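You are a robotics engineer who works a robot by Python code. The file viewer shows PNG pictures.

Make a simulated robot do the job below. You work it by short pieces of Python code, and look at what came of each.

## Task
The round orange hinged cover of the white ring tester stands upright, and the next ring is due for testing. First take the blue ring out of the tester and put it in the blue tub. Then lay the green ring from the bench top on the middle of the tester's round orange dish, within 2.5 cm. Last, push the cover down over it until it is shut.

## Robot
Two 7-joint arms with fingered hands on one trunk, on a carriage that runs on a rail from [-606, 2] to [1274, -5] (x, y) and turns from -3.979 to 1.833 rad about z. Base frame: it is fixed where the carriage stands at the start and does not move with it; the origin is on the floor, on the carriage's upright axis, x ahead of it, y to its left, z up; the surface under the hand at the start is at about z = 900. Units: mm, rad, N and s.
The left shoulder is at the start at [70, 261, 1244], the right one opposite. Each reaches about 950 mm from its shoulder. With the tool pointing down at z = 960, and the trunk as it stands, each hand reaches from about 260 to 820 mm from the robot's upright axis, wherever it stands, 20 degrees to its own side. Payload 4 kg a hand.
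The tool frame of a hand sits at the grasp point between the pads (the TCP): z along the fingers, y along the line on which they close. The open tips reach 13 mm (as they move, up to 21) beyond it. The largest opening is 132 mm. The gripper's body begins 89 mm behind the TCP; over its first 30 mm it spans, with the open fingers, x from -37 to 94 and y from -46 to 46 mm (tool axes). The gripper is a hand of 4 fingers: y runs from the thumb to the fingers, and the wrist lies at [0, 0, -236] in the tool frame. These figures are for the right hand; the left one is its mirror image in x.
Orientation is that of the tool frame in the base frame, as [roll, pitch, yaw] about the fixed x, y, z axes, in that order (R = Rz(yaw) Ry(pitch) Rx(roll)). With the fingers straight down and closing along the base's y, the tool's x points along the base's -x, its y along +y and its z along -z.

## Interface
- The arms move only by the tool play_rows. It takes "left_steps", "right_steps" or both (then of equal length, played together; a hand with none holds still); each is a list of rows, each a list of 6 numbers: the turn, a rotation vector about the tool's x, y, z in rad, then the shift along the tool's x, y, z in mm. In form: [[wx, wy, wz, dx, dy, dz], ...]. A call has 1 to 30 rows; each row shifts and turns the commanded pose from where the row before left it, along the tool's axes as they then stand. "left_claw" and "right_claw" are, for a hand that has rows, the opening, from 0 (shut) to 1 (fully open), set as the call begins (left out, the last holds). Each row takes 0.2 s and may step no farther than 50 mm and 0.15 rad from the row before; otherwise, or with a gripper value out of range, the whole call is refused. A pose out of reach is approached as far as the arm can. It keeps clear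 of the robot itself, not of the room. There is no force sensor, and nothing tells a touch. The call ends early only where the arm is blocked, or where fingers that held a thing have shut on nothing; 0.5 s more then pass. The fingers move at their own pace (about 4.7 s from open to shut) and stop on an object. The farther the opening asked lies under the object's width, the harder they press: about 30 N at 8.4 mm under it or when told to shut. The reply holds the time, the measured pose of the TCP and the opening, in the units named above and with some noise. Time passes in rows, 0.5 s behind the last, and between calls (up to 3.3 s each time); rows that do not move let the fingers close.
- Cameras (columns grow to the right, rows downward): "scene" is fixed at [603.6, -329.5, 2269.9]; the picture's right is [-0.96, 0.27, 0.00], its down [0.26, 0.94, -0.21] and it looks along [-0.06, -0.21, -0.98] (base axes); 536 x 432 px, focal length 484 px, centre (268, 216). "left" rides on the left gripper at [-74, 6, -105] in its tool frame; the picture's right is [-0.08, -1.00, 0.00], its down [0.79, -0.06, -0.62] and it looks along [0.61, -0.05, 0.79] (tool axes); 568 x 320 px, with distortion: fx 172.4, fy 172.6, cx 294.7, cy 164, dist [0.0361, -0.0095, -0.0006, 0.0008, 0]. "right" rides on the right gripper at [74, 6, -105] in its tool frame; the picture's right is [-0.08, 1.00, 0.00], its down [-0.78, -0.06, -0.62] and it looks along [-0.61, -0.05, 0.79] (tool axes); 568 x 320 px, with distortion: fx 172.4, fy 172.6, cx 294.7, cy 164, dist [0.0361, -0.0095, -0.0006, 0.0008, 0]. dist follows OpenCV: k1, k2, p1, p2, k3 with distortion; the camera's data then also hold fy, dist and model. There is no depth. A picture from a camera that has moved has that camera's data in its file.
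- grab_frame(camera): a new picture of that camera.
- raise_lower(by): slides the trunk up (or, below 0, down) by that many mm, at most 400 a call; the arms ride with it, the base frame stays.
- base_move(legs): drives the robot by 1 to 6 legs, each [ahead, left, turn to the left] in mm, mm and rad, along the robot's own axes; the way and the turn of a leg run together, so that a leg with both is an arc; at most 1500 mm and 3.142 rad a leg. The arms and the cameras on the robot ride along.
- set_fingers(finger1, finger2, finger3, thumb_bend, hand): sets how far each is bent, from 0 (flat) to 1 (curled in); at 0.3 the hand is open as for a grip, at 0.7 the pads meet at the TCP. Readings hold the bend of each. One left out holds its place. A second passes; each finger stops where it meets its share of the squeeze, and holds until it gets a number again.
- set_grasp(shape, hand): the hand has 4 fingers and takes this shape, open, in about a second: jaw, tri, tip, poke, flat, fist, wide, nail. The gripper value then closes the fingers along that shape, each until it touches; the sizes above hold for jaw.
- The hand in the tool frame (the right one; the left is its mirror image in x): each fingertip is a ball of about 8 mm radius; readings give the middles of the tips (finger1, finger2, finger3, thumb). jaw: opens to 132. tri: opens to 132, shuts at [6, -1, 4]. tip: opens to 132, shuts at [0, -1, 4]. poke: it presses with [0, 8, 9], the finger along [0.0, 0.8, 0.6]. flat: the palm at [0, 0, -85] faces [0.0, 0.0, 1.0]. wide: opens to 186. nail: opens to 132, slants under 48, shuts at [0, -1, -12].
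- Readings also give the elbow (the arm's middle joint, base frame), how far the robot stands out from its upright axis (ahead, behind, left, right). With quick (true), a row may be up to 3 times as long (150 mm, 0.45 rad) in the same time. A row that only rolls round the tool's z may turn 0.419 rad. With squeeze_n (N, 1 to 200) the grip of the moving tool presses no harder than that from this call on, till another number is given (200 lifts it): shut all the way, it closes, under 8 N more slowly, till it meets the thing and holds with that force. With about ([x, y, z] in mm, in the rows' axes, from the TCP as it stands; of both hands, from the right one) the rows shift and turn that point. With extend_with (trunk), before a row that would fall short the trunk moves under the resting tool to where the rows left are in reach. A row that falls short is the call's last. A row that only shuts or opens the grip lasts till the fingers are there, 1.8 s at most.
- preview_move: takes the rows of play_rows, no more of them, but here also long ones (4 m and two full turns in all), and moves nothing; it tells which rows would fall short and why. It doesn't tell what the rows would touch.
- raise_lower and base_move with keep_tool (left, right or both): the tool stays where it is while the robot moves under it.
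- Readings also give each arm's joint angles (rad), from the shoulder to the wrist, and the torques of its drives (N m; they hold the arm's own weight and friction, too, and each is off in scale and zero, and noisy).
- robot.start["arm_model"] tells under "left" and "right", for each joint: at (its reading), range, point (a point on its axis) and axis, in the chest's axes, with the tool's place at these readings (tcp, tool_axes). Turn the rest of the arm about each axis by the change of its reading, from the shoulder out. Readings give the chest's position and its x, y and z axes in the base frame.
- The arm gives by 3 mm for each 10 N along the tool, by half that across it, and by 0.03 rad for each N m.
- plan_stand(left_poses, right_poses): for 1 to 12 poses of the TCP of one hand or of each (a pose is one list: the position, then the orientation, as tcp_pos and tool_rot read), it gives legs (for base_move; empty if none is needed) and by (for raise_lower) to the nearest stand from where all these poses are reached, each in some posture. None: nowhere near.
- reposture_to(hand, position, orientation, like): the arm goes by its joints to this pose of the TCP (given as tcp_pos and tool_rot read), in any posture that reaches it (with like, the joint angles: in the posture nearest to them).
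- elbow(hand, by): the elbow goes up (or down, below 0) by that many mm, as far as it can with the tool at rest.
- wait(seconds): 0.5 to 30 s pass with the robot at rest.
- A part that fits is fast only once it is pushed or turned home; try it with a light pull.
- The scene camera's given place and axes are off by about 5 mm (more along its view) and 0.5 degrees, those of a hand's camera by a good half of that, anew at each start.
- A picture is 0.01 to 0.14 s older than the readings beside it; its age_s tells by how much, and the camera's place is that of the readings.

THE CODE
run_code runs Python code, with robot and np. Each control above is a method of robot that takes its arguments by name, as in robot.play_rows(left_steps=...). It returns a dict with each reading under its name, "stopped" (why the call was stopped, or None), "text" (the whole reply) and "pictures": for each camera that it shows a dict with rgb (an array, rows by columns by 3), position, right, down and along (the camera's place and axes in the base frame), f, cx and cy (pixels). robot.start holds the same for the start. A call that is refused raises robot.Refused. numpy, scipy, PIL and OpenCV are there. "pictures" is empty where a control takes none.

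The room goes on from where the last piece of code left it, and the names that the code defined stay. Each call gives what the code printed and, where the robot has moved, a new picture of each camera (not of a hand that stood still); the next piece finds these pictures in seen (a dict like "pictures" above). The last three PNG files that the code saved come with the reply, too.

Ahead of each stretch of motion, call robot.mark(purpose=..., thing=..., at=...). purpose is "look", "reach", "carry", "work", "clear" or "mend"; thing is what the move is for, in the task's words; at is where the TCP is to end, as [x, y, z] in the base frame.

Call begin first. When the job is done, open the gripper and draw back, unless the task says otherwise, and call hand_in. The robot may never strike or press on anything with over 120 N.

Request:
begin()

```text
The code runs in /workdir/runs/start0.
time_s: 0.0
left_tcp_pos: [485.4, -9.2, 1469.2]
left_tool_rot: [-3.14, 0.001, -3.14]
left_finger_gap: 131.7
left_shape: jaw
left_bend: [0.3, 0.3, 0.3, 0.3]
left_fingertips: [[-23.4, 74.0, 5.1], [0.7, 74.5, 5.4], [23.4, 74.3, 4.3], [0.1, -76.0, 4.0]]
left_joint angles: [2.548, -0.068, -2.162, 0.668, -0.499, 2.011, -0.892]
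left_joint torques: [17.52, 6.16, 2.81, -7.02, 0.85, 0.01, -0.3]
left_elbow: [291.0, 212.3, 1540.1]
right_tcp_pos: [312.4, -413.2, 1381.2]
right_tool_rot: [3.14, -0.001, 3.141]
right_finger_gap: 132.2
right_shape: jaw
right_bend: [0.3, 0.3, 0.3, 0.3]
right_fingertips: [[23.3, 73.8, 5.1], [0.1, 74.1, 5.8], [-23.5, 74.4, 5.6], [-0.3, -75.0, 3.8]]
right_joint angles: [0.302, 2.32, 0.161, 1.737, -0.737, 1.868, 1.813]
right_joint torques: [3.92, 15.11, 6.77, -4.1, 0.66, 0.09, 0.04]
right_elbow: [25.8, -527.8, 1500.3]
trunk travel left (down, up): [-722.0, 218.0]
robot x, y, heading: [-1.0, 0.6, -0.004]
stands out: [1485.0, 816.0, 326.0, 609.0]
chest position: [-0.4, 0.3, 1244.2]
chest axes: [[1.0, 0.0, 0.0], [0.0, 1.0, 0.0], [0.0, 0.0, 1.0]]
at 0 s; pictures: scene, right, left
```

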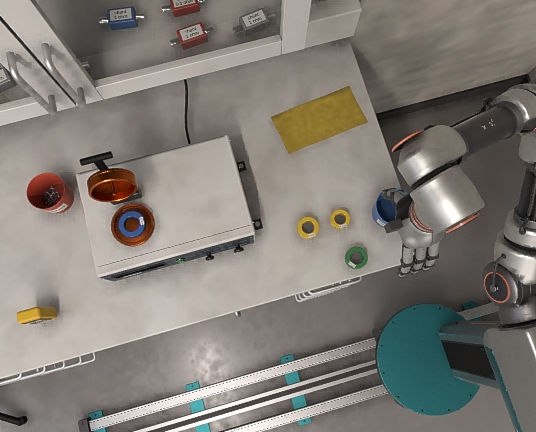

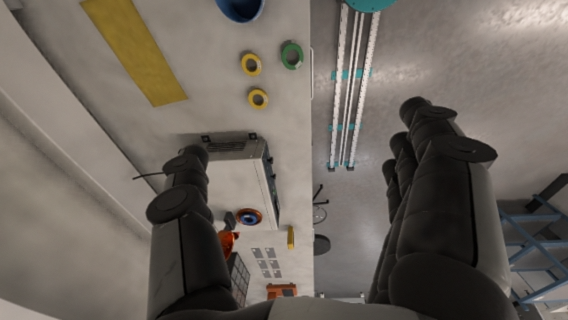

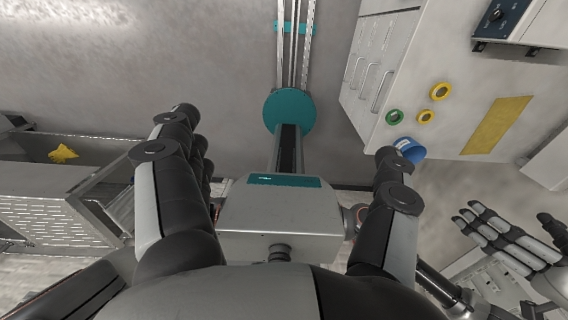

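```python
import numpy as np, cv2
from PIL import Image
s=robot.start
print(s.keys())
for k,v in s['pictures'].items():
    print(k,{a:(b if a!='rgb' else b.shape) for a,b in v.items()})
print(s['arm_model'])
print(s['text'])
def up(p,name,box=None,k=3):
    im=p['rgb'] if isinstance(p,dict) else p
    im=Image.fromarray(np.asarray(im).astype(np.uint8))
    if box: im=im.crop(box)
    im=im.resize((im.width*k,im.height*k),Image.BICUBIC); im.save(name)
up(s['pictures']['scene'],'a.png',None,3)
up(s['pictures']['scene'],'b.png',(60,130,280,300),6)
up(s['pictures']['right'],'c.png',(140,0,340,320),4)
```

```text
dict_keys(['stopped', 'text', 'time_s', 'left_tcp_pos', 'left_tool_rot', 'left_finger_gap', 'left_shape', 'left_bend', 'left_fingertips', 'left_joint angles', 'left_joint torques', 'left_elbow', 'right_tcp_pos', 'right_tool_rot', 'right_finger_gap', 'right_shape', 'right_bend', 'right_fingertips', 'right_joint angles', 'right_joint torques', 'right_elbow', 'trunk travel left (down, up)', 'robot x, y, heading', 'stands out', 'chest position', 'chest axes', 'pictures', 'arm_model'])
scene {'position': array([ 603.6, -329.5, 2269.9]), 'right': array([-0.9641,  0.2655,  0.    ]), 'down': array([ 0.2594,  0.942 , -0.213 ]), 'along': array([-0.0566, -0.2054, -0.977 ]), 'f': 484.2, 'cx': 268.0, 'cy': 216.0, 'age_s': 0.088, 'rgb': (432, 536, 3)}
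right {'position': array([ 238.1, -408. , 1488. ]), 'right': array([7.76e-02, 9.97e-01, 3.00e-04]), 'down': array([ 0.7845, -0.0612,  0.6171]), 'along': array([ 0.6153, -0.0477, -0.7869]), 'f': 172.4, 'cx': 294.7, 'cy': 164.0, 'fy': 172.6, 'dist': array([ 0.0361, -0.0095, -0.0006,  0.0008,  0.    ]), 'model': 'radial', 'age_s': 0.018, 'rgb': (320, 568, 3)}
left {'position': array([ 556.4,   -3.4, 1576.1]), 'right': array([ 7.950e-02, -9.968e-01, -1.000e-04]), 'down': array([-0.7851, -0.0627,  0.6162]), 'along': array([-0.6143, -0.049 , -0.7876]), 'f': 172.4, 'cx': 294.7, 'cy': 164.0, 'fy': 172.6, 'dist': array([ 0.0361, -0.0095, -0.0006,  0.0008,  0.    ]), 'model': 'radial', 'age_s': 0.026, 'rgb': (320, 568, 3)}
{'left': {'at': [2.54766, -0.06789, -2.16264, 0.66916, -0.49864, 2.00992, -0.89204], 'range': [[-1.15192, 2.96706], [-0.40143, 2.56563], [-2.56563, 2.56563], [0.03491, 2.51327], [-2.86234, 2.86234], [-2.00713, 2.00713], [-3.00197, 3.00197]], 'point': [[70.0, 187.9, 0.0], [70.0, 261.0, 0.0], [132.4, 253.4, 92.4], [291.5, 209.8, 296.8], [366.3, 168.9, 366.8], [484.2, -9.0, 462.5], [484.2, -9.0, 407.5]], 'axis': [[0.0, -1.0, 0.0], [-0.8288, 0.0, 0.5596], [-0.5583, 0.0679, -0.8269], [0.709, 0.5565, -0.433], [-0.7051, 0.5669, -0.426], [0.6267, 0.7792, -0.0004], [-0.0005, 0.0009, 1.0]], 'slides': [False, False, False, False, False, False, False], 'tcp': [484.3, -9.2, 226.2], 'tool_axes': [[-1.0, -0.0014, -0.0005], [-0.0014, 1.0, -0.0009], [0.0005, -0.0009, -1.0]]}, 'right': {'at': [0.30229, 2.31937, 0.16144, 1.73713, -0.73688, 1.8682, 1.81305], 'range': [[-1.15192, 2.96706], [-0.40143, 2.56563], [-2.56563, 2.56563], [0.03491, 2.51327], [-2.86234, 2.86234], [-2.00713, 2.00713], [-3.00197, 3.00197]], 'point': [[70.0, -188.0, 0.0], [70.0, -261.1, 0.0], [47.4, -343.0, 72.6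], [22.9, -530.6, 254.8], [119.5, -528.5, 307.9], [312.5, -414.1, 373.8], [312.5, -414.1, 318.8]], 'axis': [[0.0, -1.0, 0.0], [-0.9546, 0.0, -0.2978], [-0.2026, -0.7327, 0.6497], [-0.3687, 0.6717, 0.6425], [0.9282, 0.2292, 0.2931], [-0.2397, 0.9708, 0.0001], [0.0001, 0.0001, -1.0]], 'slides': [False, False, False, False, False, False, False], 'tcp': [312.6, -414.1, 137.5], 'tool_axes': [[-1.0, 0.0002, -0.0001], [0.0002, 1.0, 0.0001], [0.0001, 0.0001, -1.0]]}}
time_s: 0.0
left_tcp_pos: [485.4, -9.2, 1469.2]
left_tool_rot: [-3.14, 0.001, -3.14]
left_finger_gap: 131.7
left_shape: jaw
left_bend: [0.3, 0.3, 0.3, 0.3]
left_fingertips: [[-23.4, 74.0, 5.1], [0.7, 74.5, 5.4], [23.4, 74.3, 4.3], [0.1, -76.0, 4.0]]
left_joint angles: [2.548, -0.068, -2.162, 0.668, -0.499, 2.011, -0.892]
left_joint torques: [17.52, 6.16, 2.81, -7.02, 0.85, 0.01, -0.3]
left_elbow: [291.0, 212.3, 1540.1]
right_tcp_pos: [312.4, -413.2, 1381.2]
right_tool_rot: [3.14, -0.001, 3.141]
right_finger_gap: 132.2
right_shape: jaw
right_bend: [0.3, 0.3, 0.3, 0.3]
right_fingertips: [[23.3, 73.8, 5.1], [0.1, 74.1, 5.8], [-23.5, 74.4, 5.6], [-0.3, -75.0, 3.8]]
right_joint angles: [0.302, 2.32, 0.161, 1.737, -0.737, 1.868, 1.813]
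right_joint torques: [3.92, 15.11, 6.77, -4.1, 0.66, 0.09, 0.04]
right_elbow: [25.8, -527.8, 1500.3]
trunk travel left (down, up): [-722.0, 218.0]
robot x, y, heading: [-1.0, 0.6, -0.004]
stands out: [1485.0, 816.0, 326.0, 609.0]
chest position: [-0.4, 0.3, 1244.2]
chest axes: [[1.0, 0.0, 0.0], [0.0, 1.0, 0.0], [0.0, 0.0, 1.0]]
at 0 s; pictures: a.png, b.png, c.png
```

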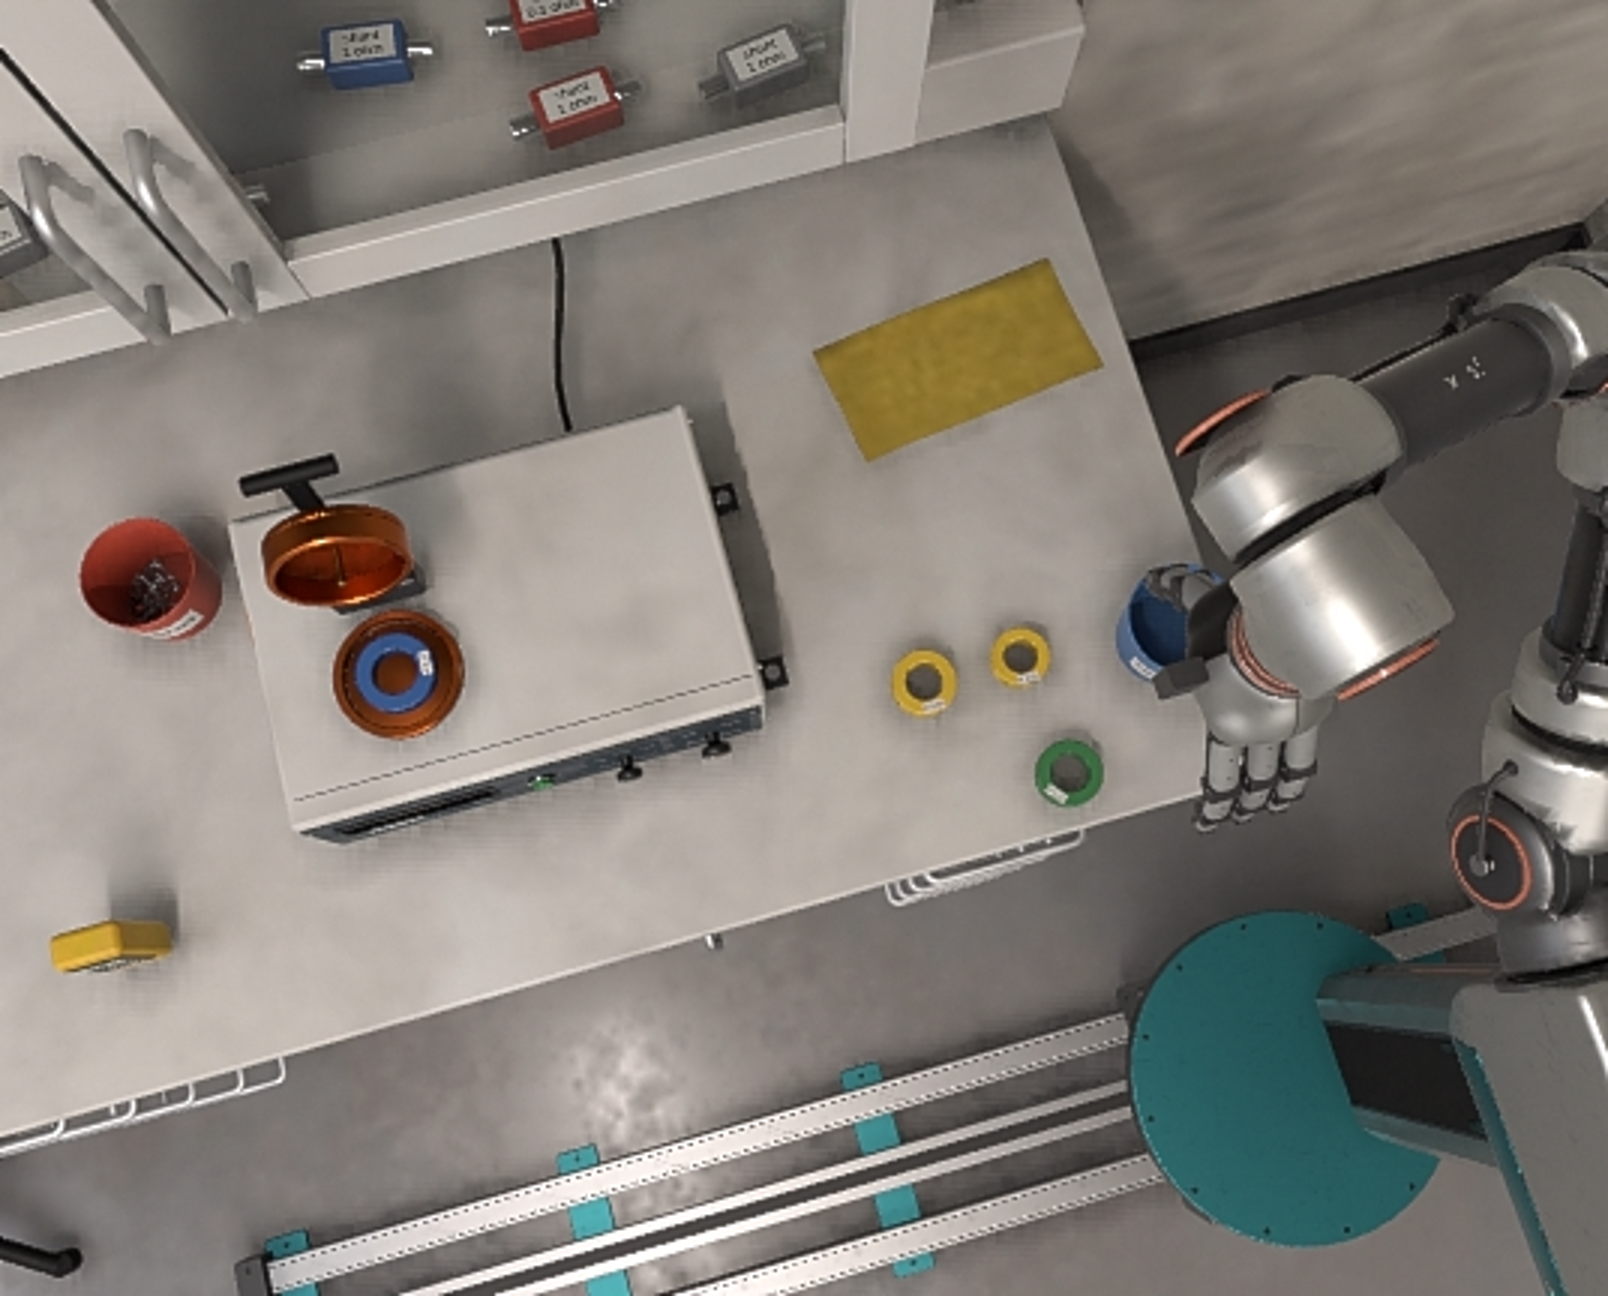

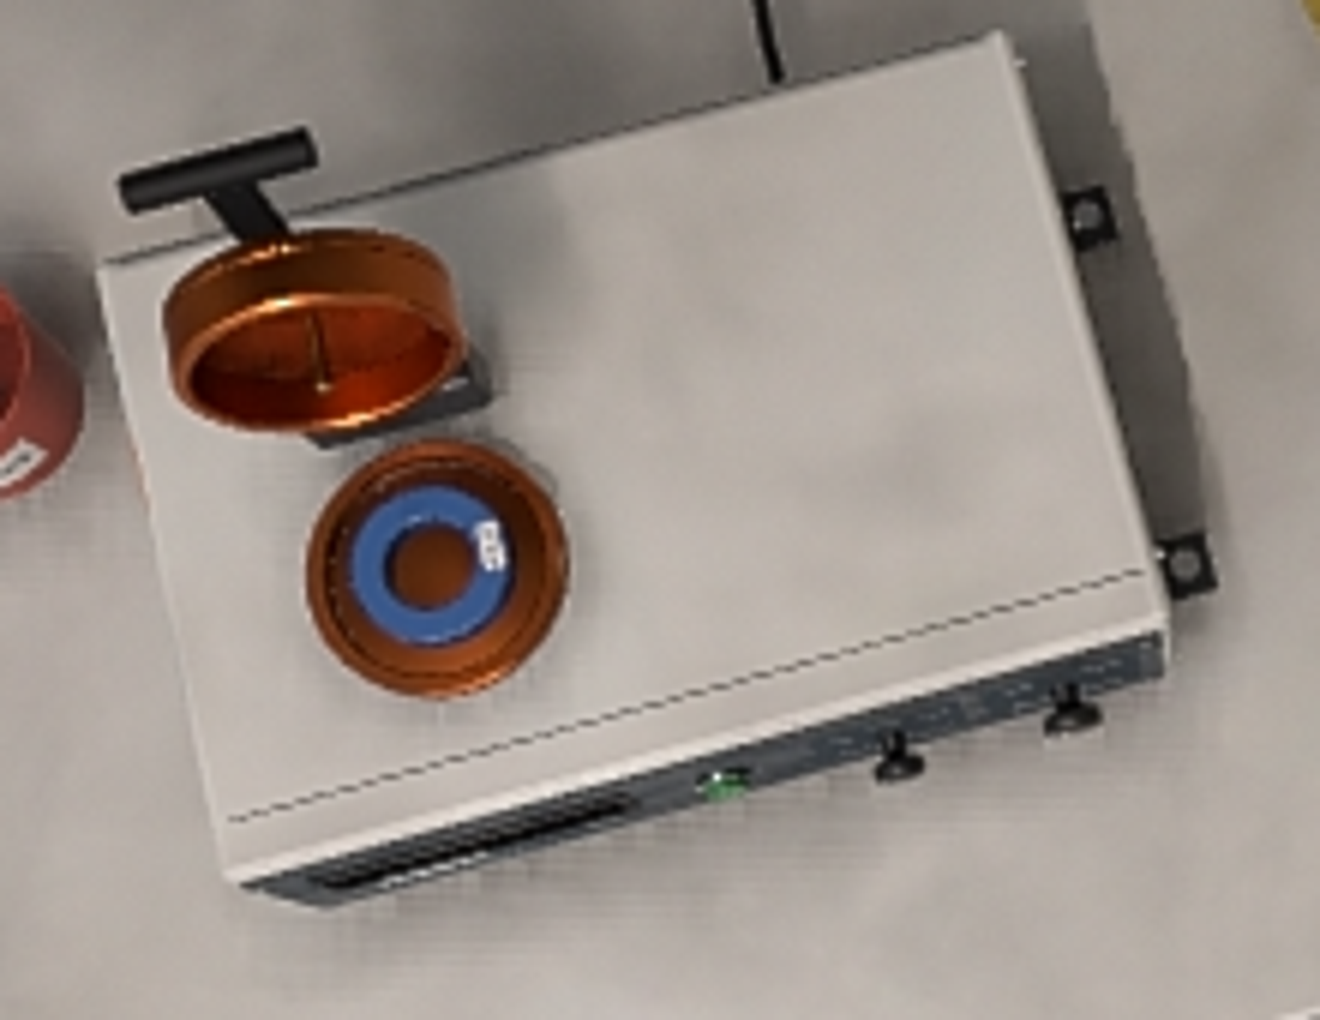

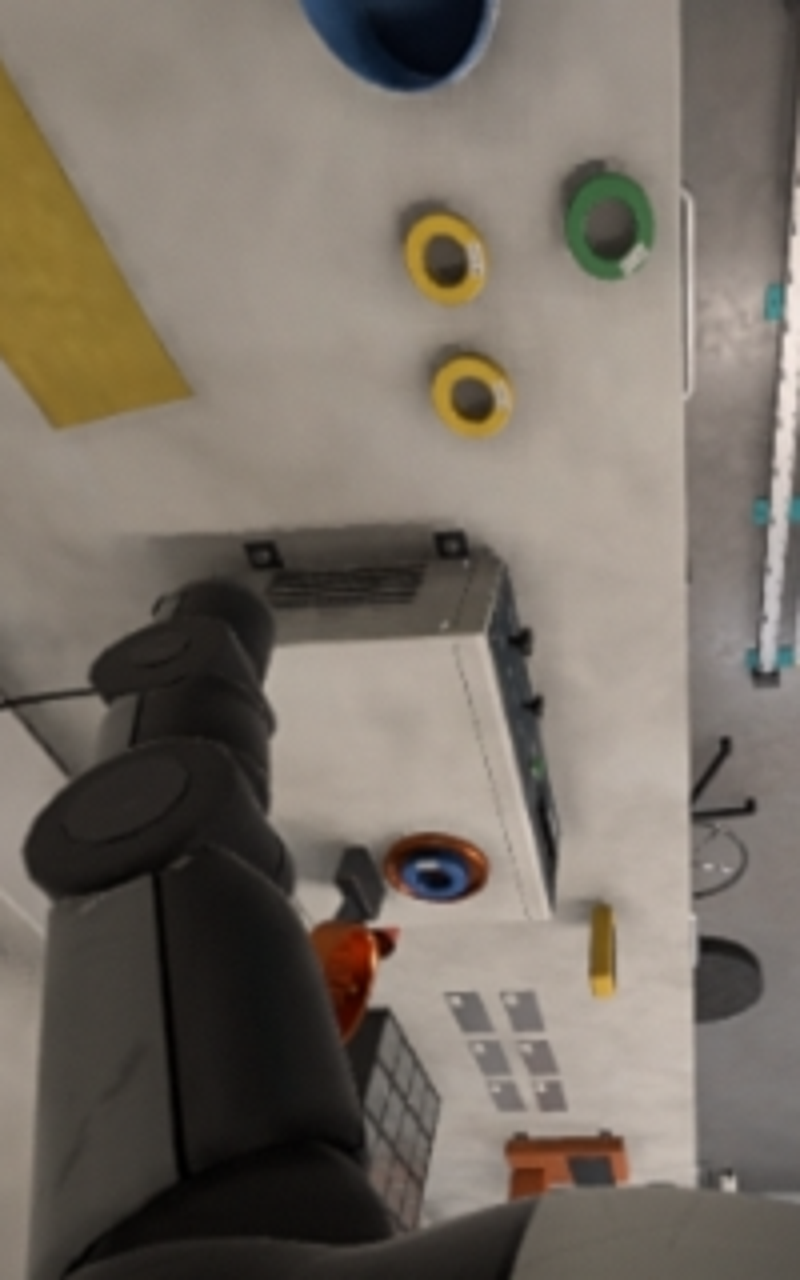

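```python
from scipy.spatial.transform import Rotation as Rot
def ray(p,u,v):
    if 'dist' in p:
        K=np.array([[p['f'],0,p['cx']],[0,p['fy'],p['cy']],[0,0,1]])
        x,y=cv2.undistortPoints(np.array([[[u,v]]],float),K,np.array(p['dist'])).ravel()
    else:
        x=(u-p['cx'])/p['f']; y=(v-p['cy'])/p['f']
    d=p['right']*x+p['down']*y+p['along']
    return np.array(p['position'],float), d/np.linalg.norm(d)
def onz(p,u,v,z):
    o,d=ray(p,u,v); return o+d*(z-o[2])/d[2]
def proj(p,X):
    X=np.atleast_2d(np.array(X,float))-p['position']
    c=np.stack([X@p['right'],X@p['down'],X@p['along']],1)
    if 'dist' in p:
        K=np.array([[p['f'],0,p['cx']],[0,p['fy'],p['cy']],[0,0,1]])
        return cv2.projectPoints(c,np.zeros(3),np.zeros(3),K,np.array(p['dist']))[0].reshape(-1,2)
    return np.stack([p['cx']+p['f']*c[:,0]/c[:,2],p['cy']+p['f']*c[:,1]/c[:,2]],1)
def tri(*obs):
    A=np.zeros((3,3));b=np.zeros(3);rs=[]
    for p,u,v in obs:
        o,d=ray(p,u,v);M=np.eye(3)-np.outer(d,d);A+=M;b+=M@o;rs.append((o,M))
    X=np.linalg.solve(A,b)
    return X.round(1),[round(float(np.linalg.norm(M@(X-o))),1) for o,M in rs]
def avg(cam,n=6):
    ps=[robot.grab_frame(camera=cam)['pictures'][cam] for i in range(n)]
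    p=dict(ps[-1]); p['rgb']=np.mean([q['rgb'] for q in ps],0).round().astype(np.uint8)
    for k in ['position','right','down','along']: p[k]=np.mean([q[k] for q in ps],0)
    return p
S0=avg('scene');R0=avg('right');L0=avg('left')
def grid(p,name,box,k=8,step=10,marks=None):
    im=Image.fromarray(p['rgb']).crop(box); im=im.resize((im.width*k,im.height*k),Image.BICUBIC)
    a=np.array(im)
    for u in range((box[0]//step+1)*step,box[2],step):
        x=int((u-box[0]+.5)*k); cv2.line(a,(x,0),(x,8),(255,255,0),1); cv2.putText(a,str(u),(x-12,20),0,.4,(255,255,0),1)
        for v in range((box[1]//step+1)*step,box[3],step):
            y=int((v-box[1]+.5)*k); cv2.circle(a,(x,y),1,(0,255,255),-1)
    for v in range((box[1]//step+1)*step,box[3],step):
        y=int((v-box[1]+.5)*k); cv2.line(a,(0,y),(8,y),(255,255,0),1); cv2.putText(a,str(v),(10,y+4),0,.4,(255,255,0),1)
    if marks is not None:
        for (u,v) in marks:
            if abs(u)<3000 and abs(v)<3000: cv2.circle(a,(int((u-box[0]+.5)*k),int((v-box[1]+.5)*k)),1,(255,0,255),-1)
    Image.fromarray(a).save(name)
grid(S0,'a.png',(70,140,180,260),9)
grid(R0,'b.png',(200,185,300,270),10)
grid(L0,'c.png',(360,60,480,190),8)
print(R0['position'],L0['position'])
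```

```text
[ 238.1 -408.  1488. ] [ 556.4   -3.4 1576.1]
at 0 s; pictures: a.png, b.png, c.png
```

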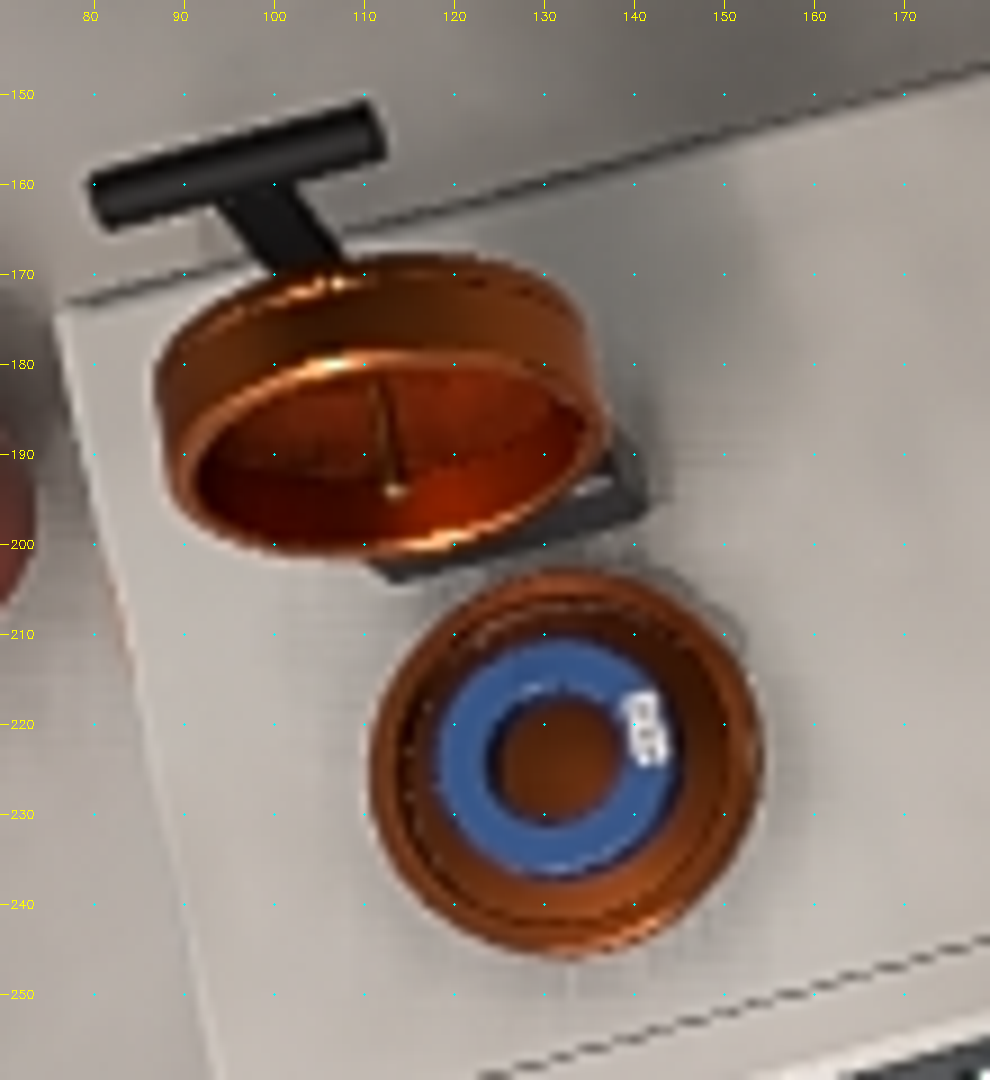

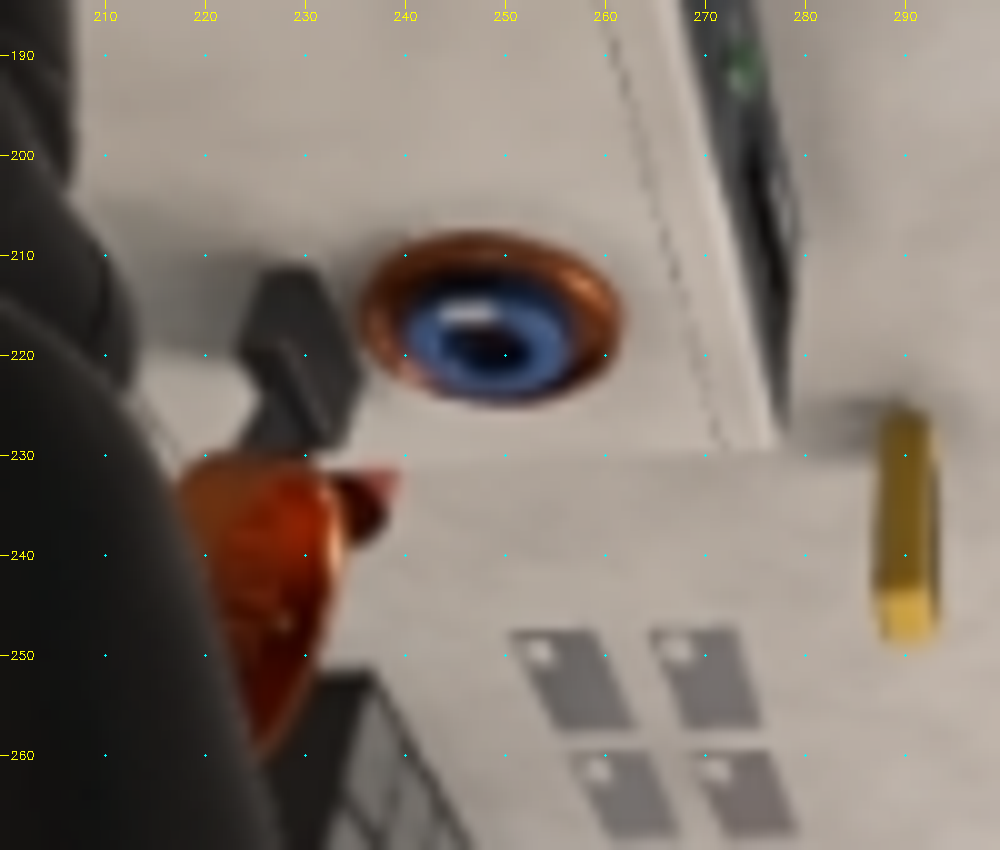

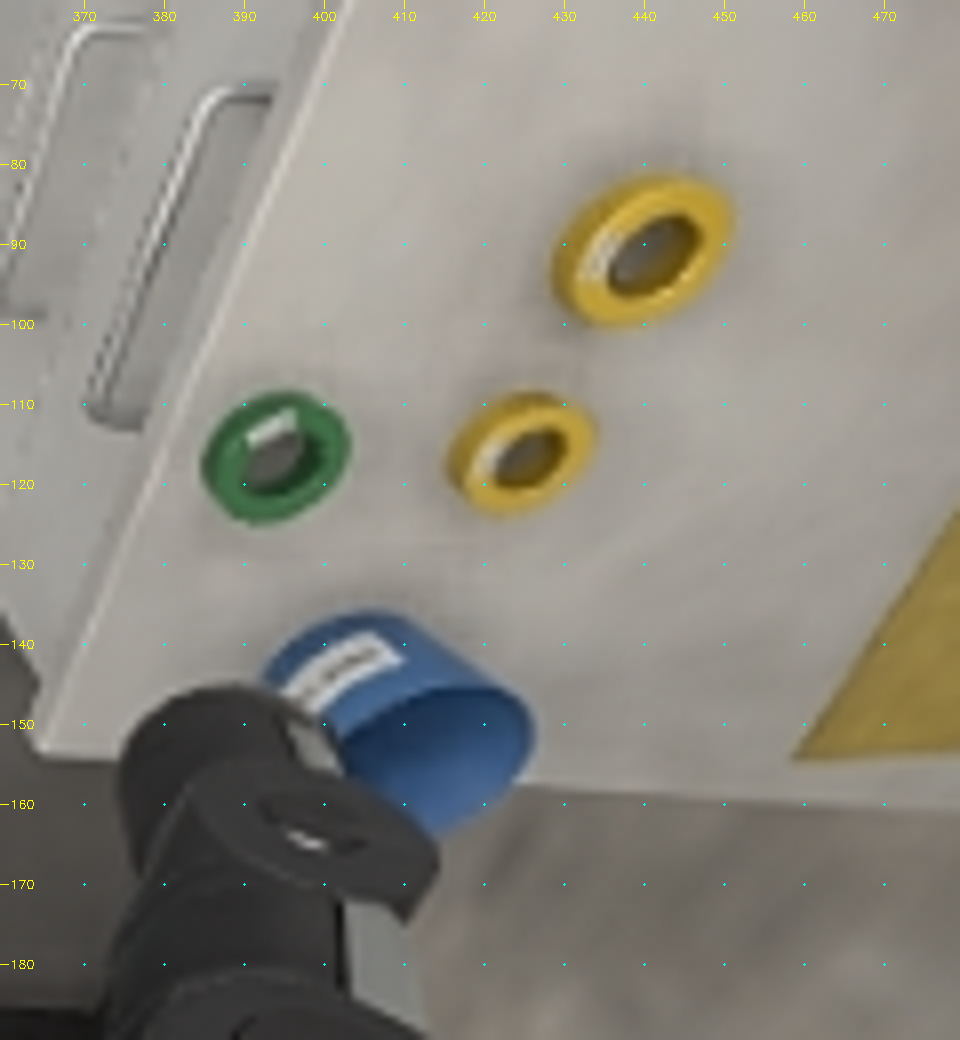

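```python
grid(S0,'a.png',(290,175,420,285),8)
grid(R0,'b.png',(205,0,320,120),8)
grid(L0,'c.png',(440,0,568,110),8)
print('blue top',tri((S0,131.1,223.6),(R0,248.3,219.2)))
print('pin tip',tri((S0,113.3,194.2),(R0,227.9,246.7)))
print('green',tri((S0,356,257.3),(R0,292.3,56.3),(L0,394.6,117.5)))
print('y1',tri((S0,307.8,227),(R0,258,98.6),(L0,441.3,91.5)))
print('y2',tri((S0,339.9,218.7),(R0,251.3,64.5),(L0,425.7,117)))
print('tester corner',tri((S0,97,276),(R0,277,229.5)))
print('tester corner',tri((S0,254,233.5),(R0,261,158.5)))
```

```text
blue top (array([ 880. , -662.6, 1039. ]), [0.5, 0.5])
pin tip (array([ 879. , -713.7, 1157. ]), [1.5, 1.5])
green (array([ 307.3, -427.4,  904.3]), [11.3, 8.2, 5.1])
y1 (array([ 415.1, -550.2,  902.7]), [9.1, 7.0, 6.0])
y2 (array([ 318. , -548.8,  902.2]), [9.9, 6.9, 6.1])
tester corner (array([ 996.2, -554.5, 1023.6]), [1.6, 1.6])
tester corner (array([ 579.4, -554.8, 1009.2]), [3.9, 3.9])
at 0 s; pictures: a.png, b.png, c.png
```

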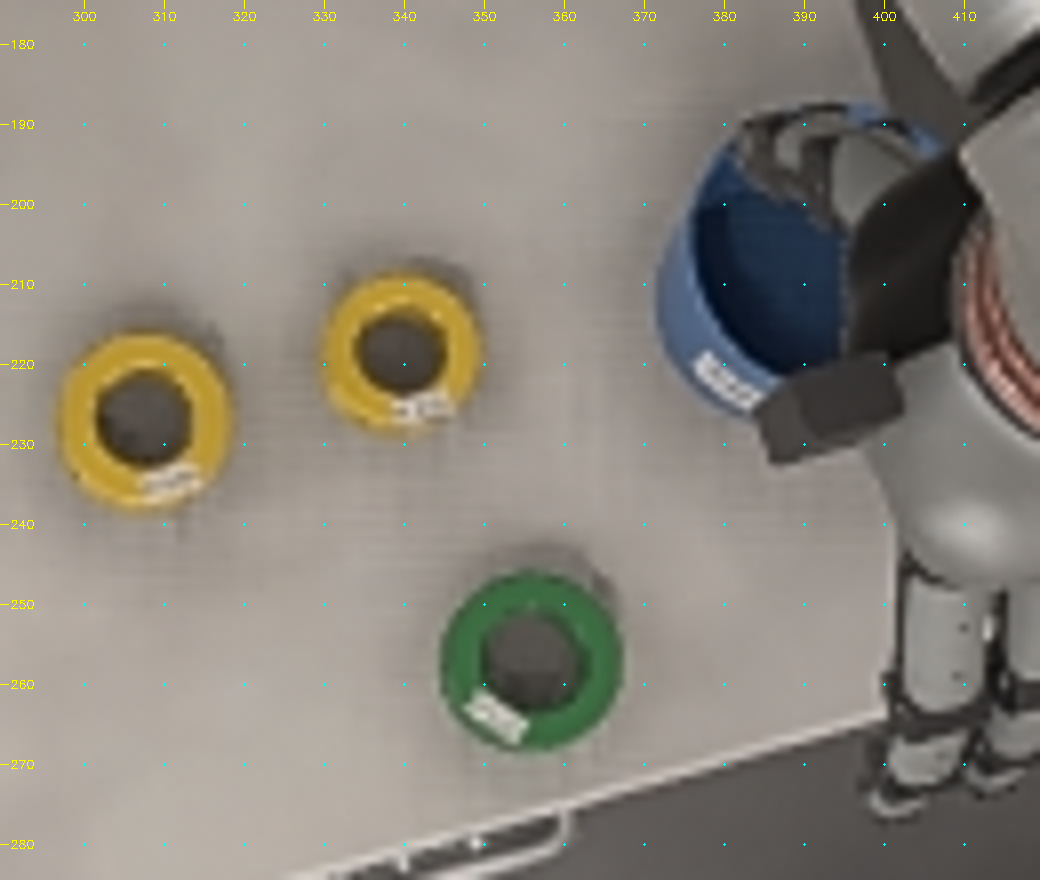

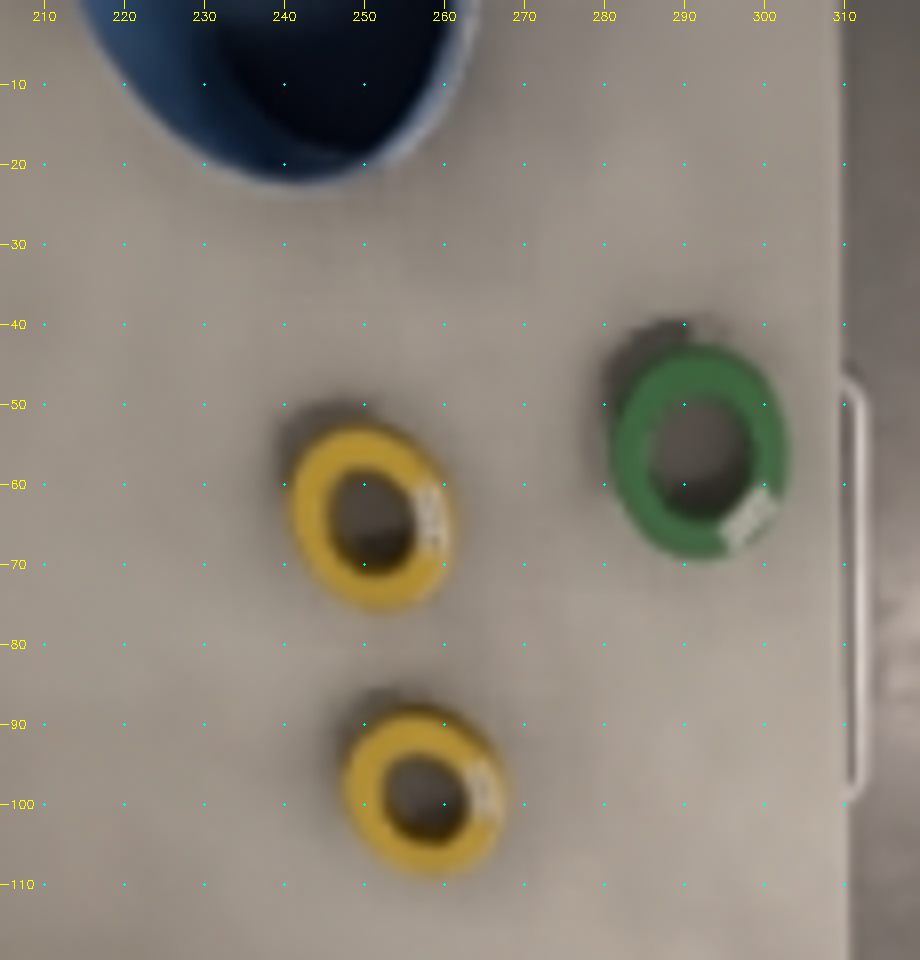

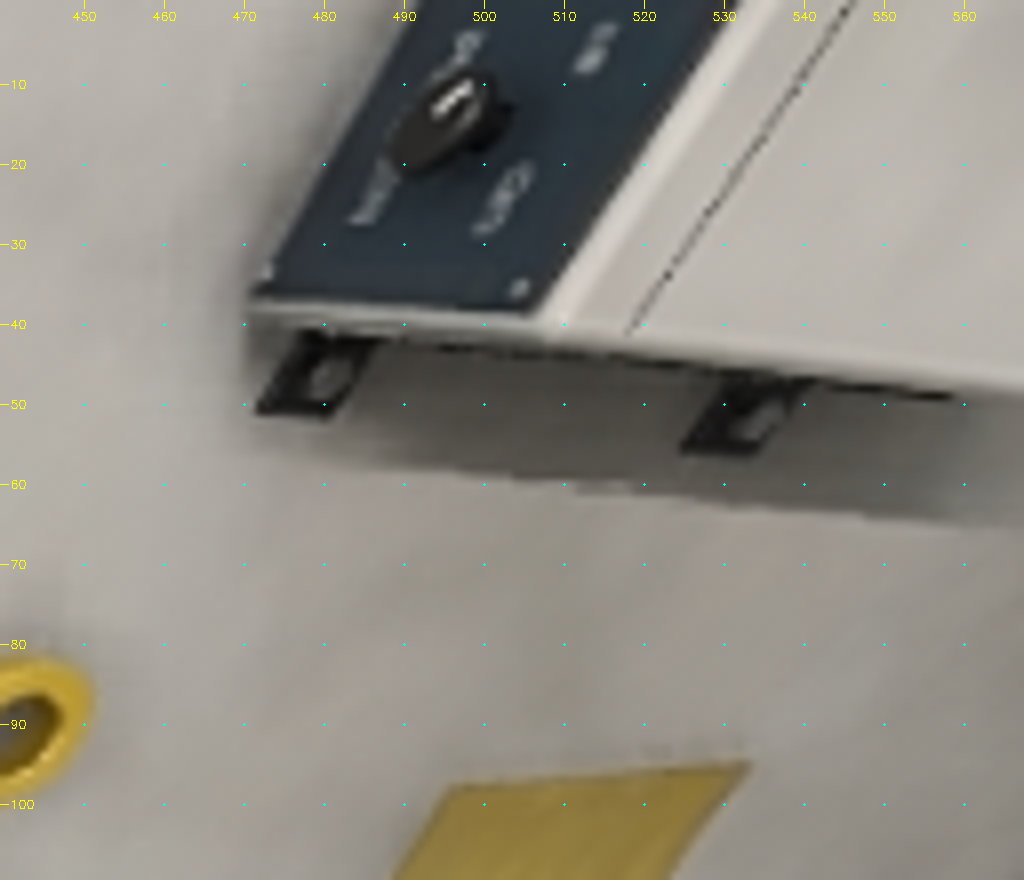

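```python
grid(S0,'a.png',(215,70,385,265),6)
grid(R0,'b.png',(0,0,290,320),4,20)
grid(L0,'c.png',(420,80,568,220),7)
```

```text
at 0 s; pictures: a.png, b.png, c.png
```

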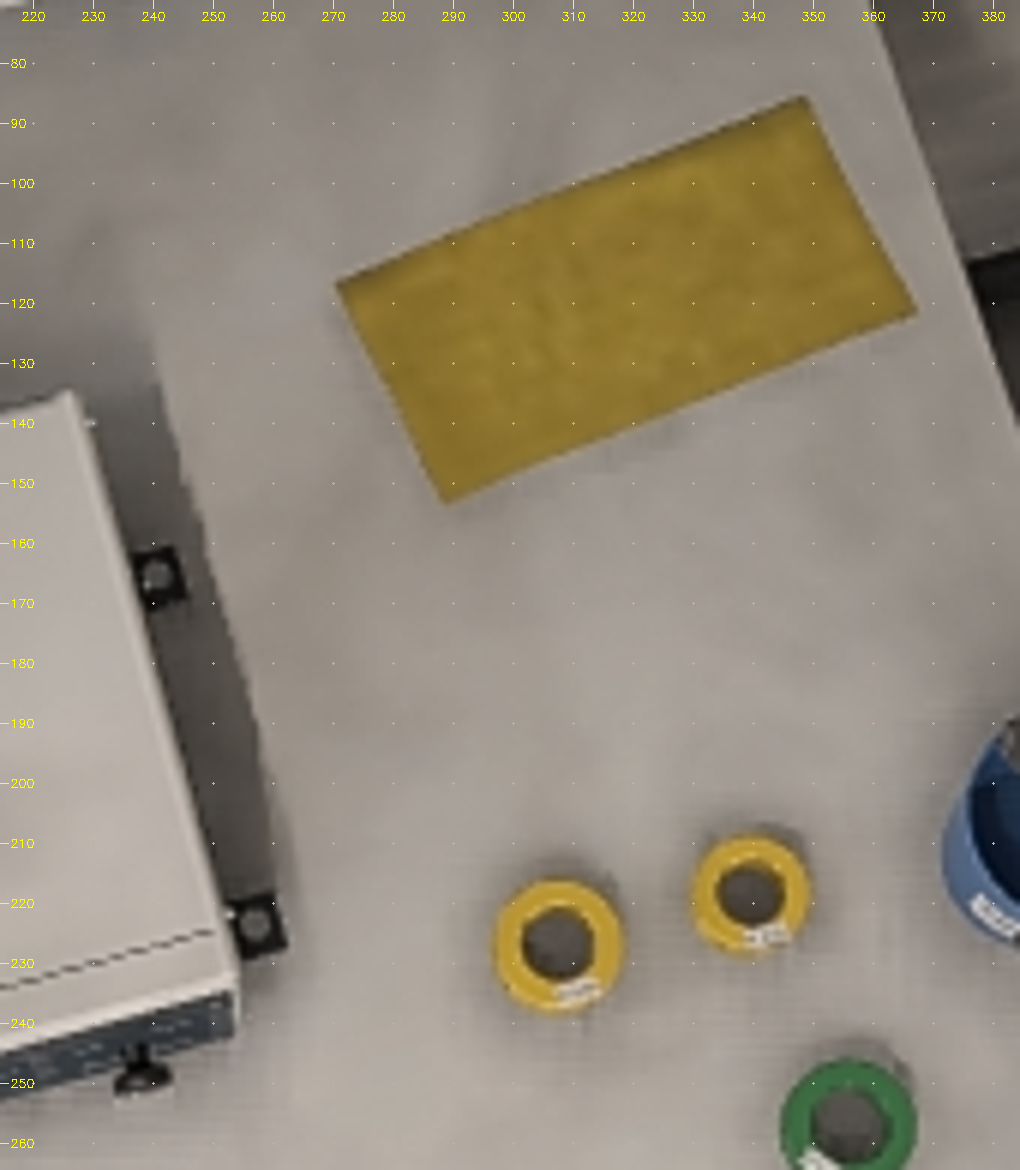

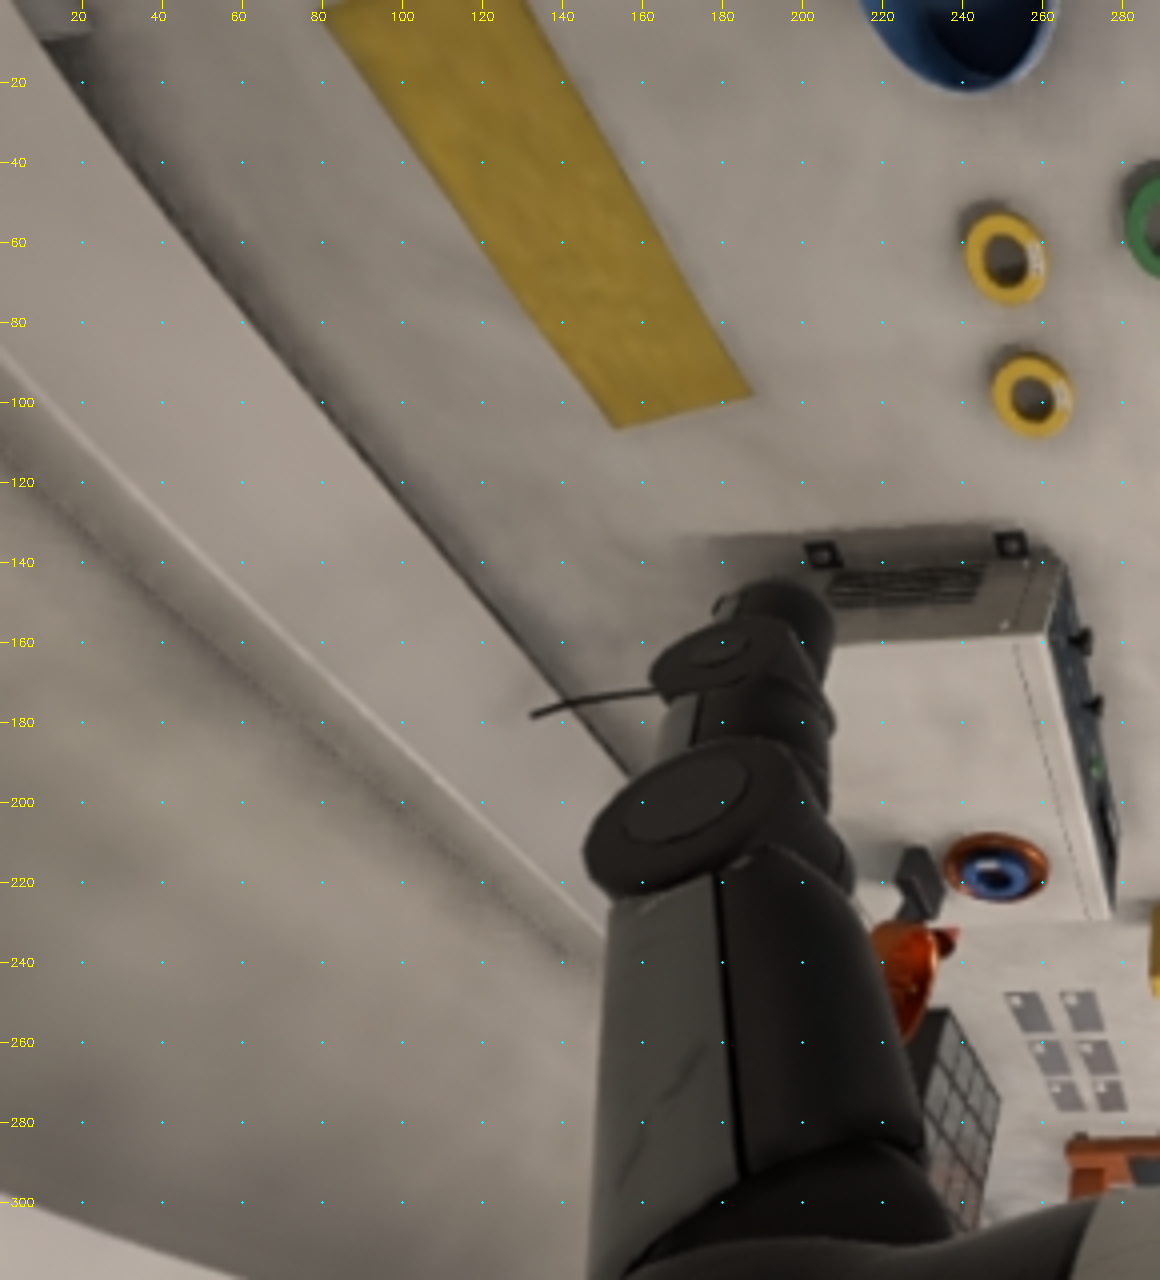

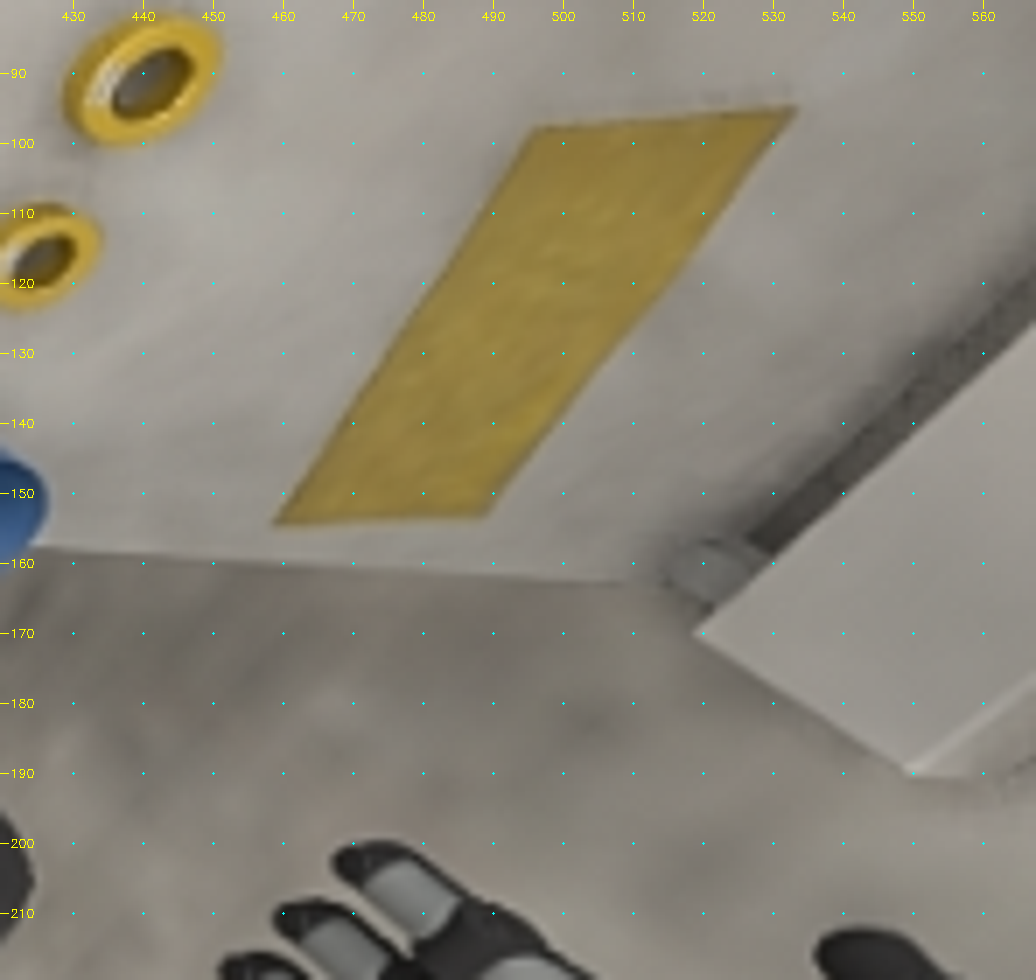

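```python
from scipy.optimize import least_squares
views={'S0':('scene',S0),'R0':('right',R0),'L0':('left',L0)}
obs={
'green':[('S0',356,257.1),('R0',292.2,56.1),('L0',394.6,117.4)],
'y1':[('S0',307.7,226.6),('R0',257.4,99.0),('L0',441.3,91.5)],
'y2':[('S0',339.9,218.3),('R0',250.6,64.5),('L0',425.9,117)],
'c1':[('S0',288.7,153.6),('R0',187.8,98.5),('L0',495.7,97.7)],
'c2':[('S0',270.2,116.7),('R0',153.5,107),('L0',533.6,94.6)],
'c3':[('S0',367.5,121.3),('L0',458.3,154.5)],
'c4':[('S0',348.7,85.4),('L0',489,153.2)],
'b1':[('S0',257,223.8),('R0',252.2,135.8),('L0',480.5,46.5)],
'b2':[('S0',240.7,165.3),('R0',204.8,138.3),('L0',534,51.5)],
'blue':[('S0',131.1,223.6),('R0',248.3,219.2)],
'pin':[('S0',113.3,194.2),('R0',227.9,246.7)],
'seam1':[('S0',250,224.6),('R0',253.3,160.5),('L0',518,41)],
}
def corr(p,c):
    q=dict(p); M=np.stack([p['right'],p['down'],p['along']],1)
    q['position']=p['position']+M@c[3:]
    M=M@Rot.from_rotvec(c[:3]).as_matrix()
    q['right'],q['down'],q['along']=M.T
    return q
cams=['scene','right','left']
def BA(verbose=True):
    names=list(obs); vn=[v for v in views if views[v][0]!='scene']
    X0=np.array([tri(*[(views[v][1],a,b) for v,a,b in obs[n]])[0] for n in names])
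    def un(x):
        C={c:x[6*i:6*i+6] for i,c in enumerate(cams)}
        D={v:x[18+6*i:24+6*i] for i,v in enumerate(vn)}
        X=x[18+6*len(vn):].reshape(-1,3); return C,D,dict(zip(names,X))
    def f(x):
        C,D,X=un(x); r=[]
        V={v:corr(p,C[c]+D.get(v,0)) for v,(c,p) in views.items()}
        for n in names:
            for v,a,b in obs[n]: r+=list((proj(V[v],X[n])[0]-[a,b])/0.4)
        r+=list(C['scene']/[.007,.007,.007,4,4,8])
        for c in cams[1:]: r+=list(C[c]/[.004,.004,.004,2.5,2.5,3])
        for v in vn: r+=list(D[v]/[.0015,.0015,.0015,.7,.7,.7])
        zc=[X[k][2] for k in ['c1','c2','c3','c4']]; r+=list((zc-np.mean(zc))/1.)
        r+=[(X['b1'][2]-X['b2'][2])/1.]
        return np.array(r)
    x0=np.r_[np.zeros(18+6*len(vn)),X0.ravel()]
    sol=least_squares(f,x0,x_scale='jac',loss='soft_l1',f_scale=2)
    C,D,X=un(sol.x)
    V={v:corr(p,C[c]+D.get(v,0)) for v,(c,p) in views.items()}
    if verbose:
        for c in C: print(c,C[c].round(4))
        for n in names: print(n,X[n].round(1),[np.round(proj(V[v],X[n])[0]-[a,b],1).tolist() for v,a,b in obs[n]])
    return C,V,X
C,V,X=BA()
S=V['S0']
for z in [1350,1400,1450,1500]: print('cab edge',onz(S,102,99,z).round(),onz(S,282,54,z).round())
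for z in [1220,1240,1260]: print('handle',onz(S,80.5,162,z).round(),onz(S,111.5,153.8,z).round())
print('dish',[onz(S,u,v,X['blue'][2]-12).round() for u,v in [(110.4,225),(154.5,223.5),(132.5,202.5),(132,246)]])
print('ring',[onz(S,u,v,X['blue'][2]).round() for u,v in [(118,224),(144.3,223.5),(131.5,210.5),(131,236.8)]])
print('green',[onz(S,u,v,X['green'][2]).round() for u,v in [(344.7,257),(367.4,257),(356,245.8),(356,268.3)]])
```

```text
scene [-4.2000e-03  9.4000e-03  5.2000e-03  4.8782e+00 -3.2940e-01  1.0721e+00]
right [ 6.0000e-04  6.0000e-04 -5.2000e-03 -6.5630e-01 -6.1080e-01  4.2204e+00]
left [-2.5000e-03 -6.0000e-04  2.1000e-03 -3.8380e-01  9.0880e-01 -3.8869e+00]
green [ 303.5 -422.8  916.2] [[0.1, 0.1], [-0.3, 0.2], [-0.2, 0.1]]
y1 [ 410.  -542.9  919.9] [[-0.1, 0.1], [-0.1, 0.1], [-0.1, 0.2]]
y2 [ 314.5 -541.4  920.1] [[-0.1, -0.1], [0.1, 0.0], [-0.1, 0.1]]
c1 [ 398.1 -771.9  902.5] [[-0.0, 0.1], [0.1, -0.3], [0.3, 0.1]]
c2 [ 419.1 -899.4  902.7] [[-0.1, 0.1], [-0.1, -0.0], [-0.1, -0.1]]
c3 [ 140.1 -806.   902.3] [[0.1, 0.2], [0.3, 0.2]]
c4 [ 159.2 -934.2  902.9] [[-0.1, -0.2], [-0.3, -0.1]]
b1 [ 545.7 -592.8  907.4] [[-0.1, -0.2], [0.1, 0.1], [-0.2, 0.0]]
b2 [ 545.1 -774.2  907.2] [[-0.1, -0.0], [0.0, 0.3], [-0.1, 0.3]]
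blue [ 861.  -652.2 1050.7] [[-0.0, -0.0], [0.1, 0.0]]
pin [ 861.3 -702.6 1164.5] [[0.0, -0.2], [0.4, 0.0]]
seam1 [ 567.  -570.  1031.7] [[0.7, 0.2], [-0.1, -0.6], [0.3, -0.5]]
cab edge [ 798. -842. 1350.] [ 416. -841. 1350.]
cab edge [ 787. -814. 1400.] [ 426. -813. 1400.]
cab edge [ 776. -786. 1450.] [ 436. -785. 1450.]
cab edge [ 765. -758. 1500.] [ 446. -757. 1500.]
handle [ 904. -777. 1220.] [ 832. -777. 1220.]
handle [ 898. -769. 1240.] [ 828. -769. 1240.]
handle [ 892. -760. 1260.] [ 824. -760. 1260.]
dish [array([ 916., -666., 1039.]), array([ 805., -639., 1039.]), array([ 848., -709., 1039.]), array([ 874., -598., 1039.])]
ring [array([ 893., -660., 1051.]), array([ 828., -643., 1051.]), array([ 853., -686., 1051.]), array([ 869., -619., 1051.])]
green [array([ 334., -432.,  916.]), array([ 273., -415.,  916.]), array([ 294., -454.,  916.]), array([ 313., -393.,  916.])]
at 0 s; pictures: none, as the robot has not moved
```

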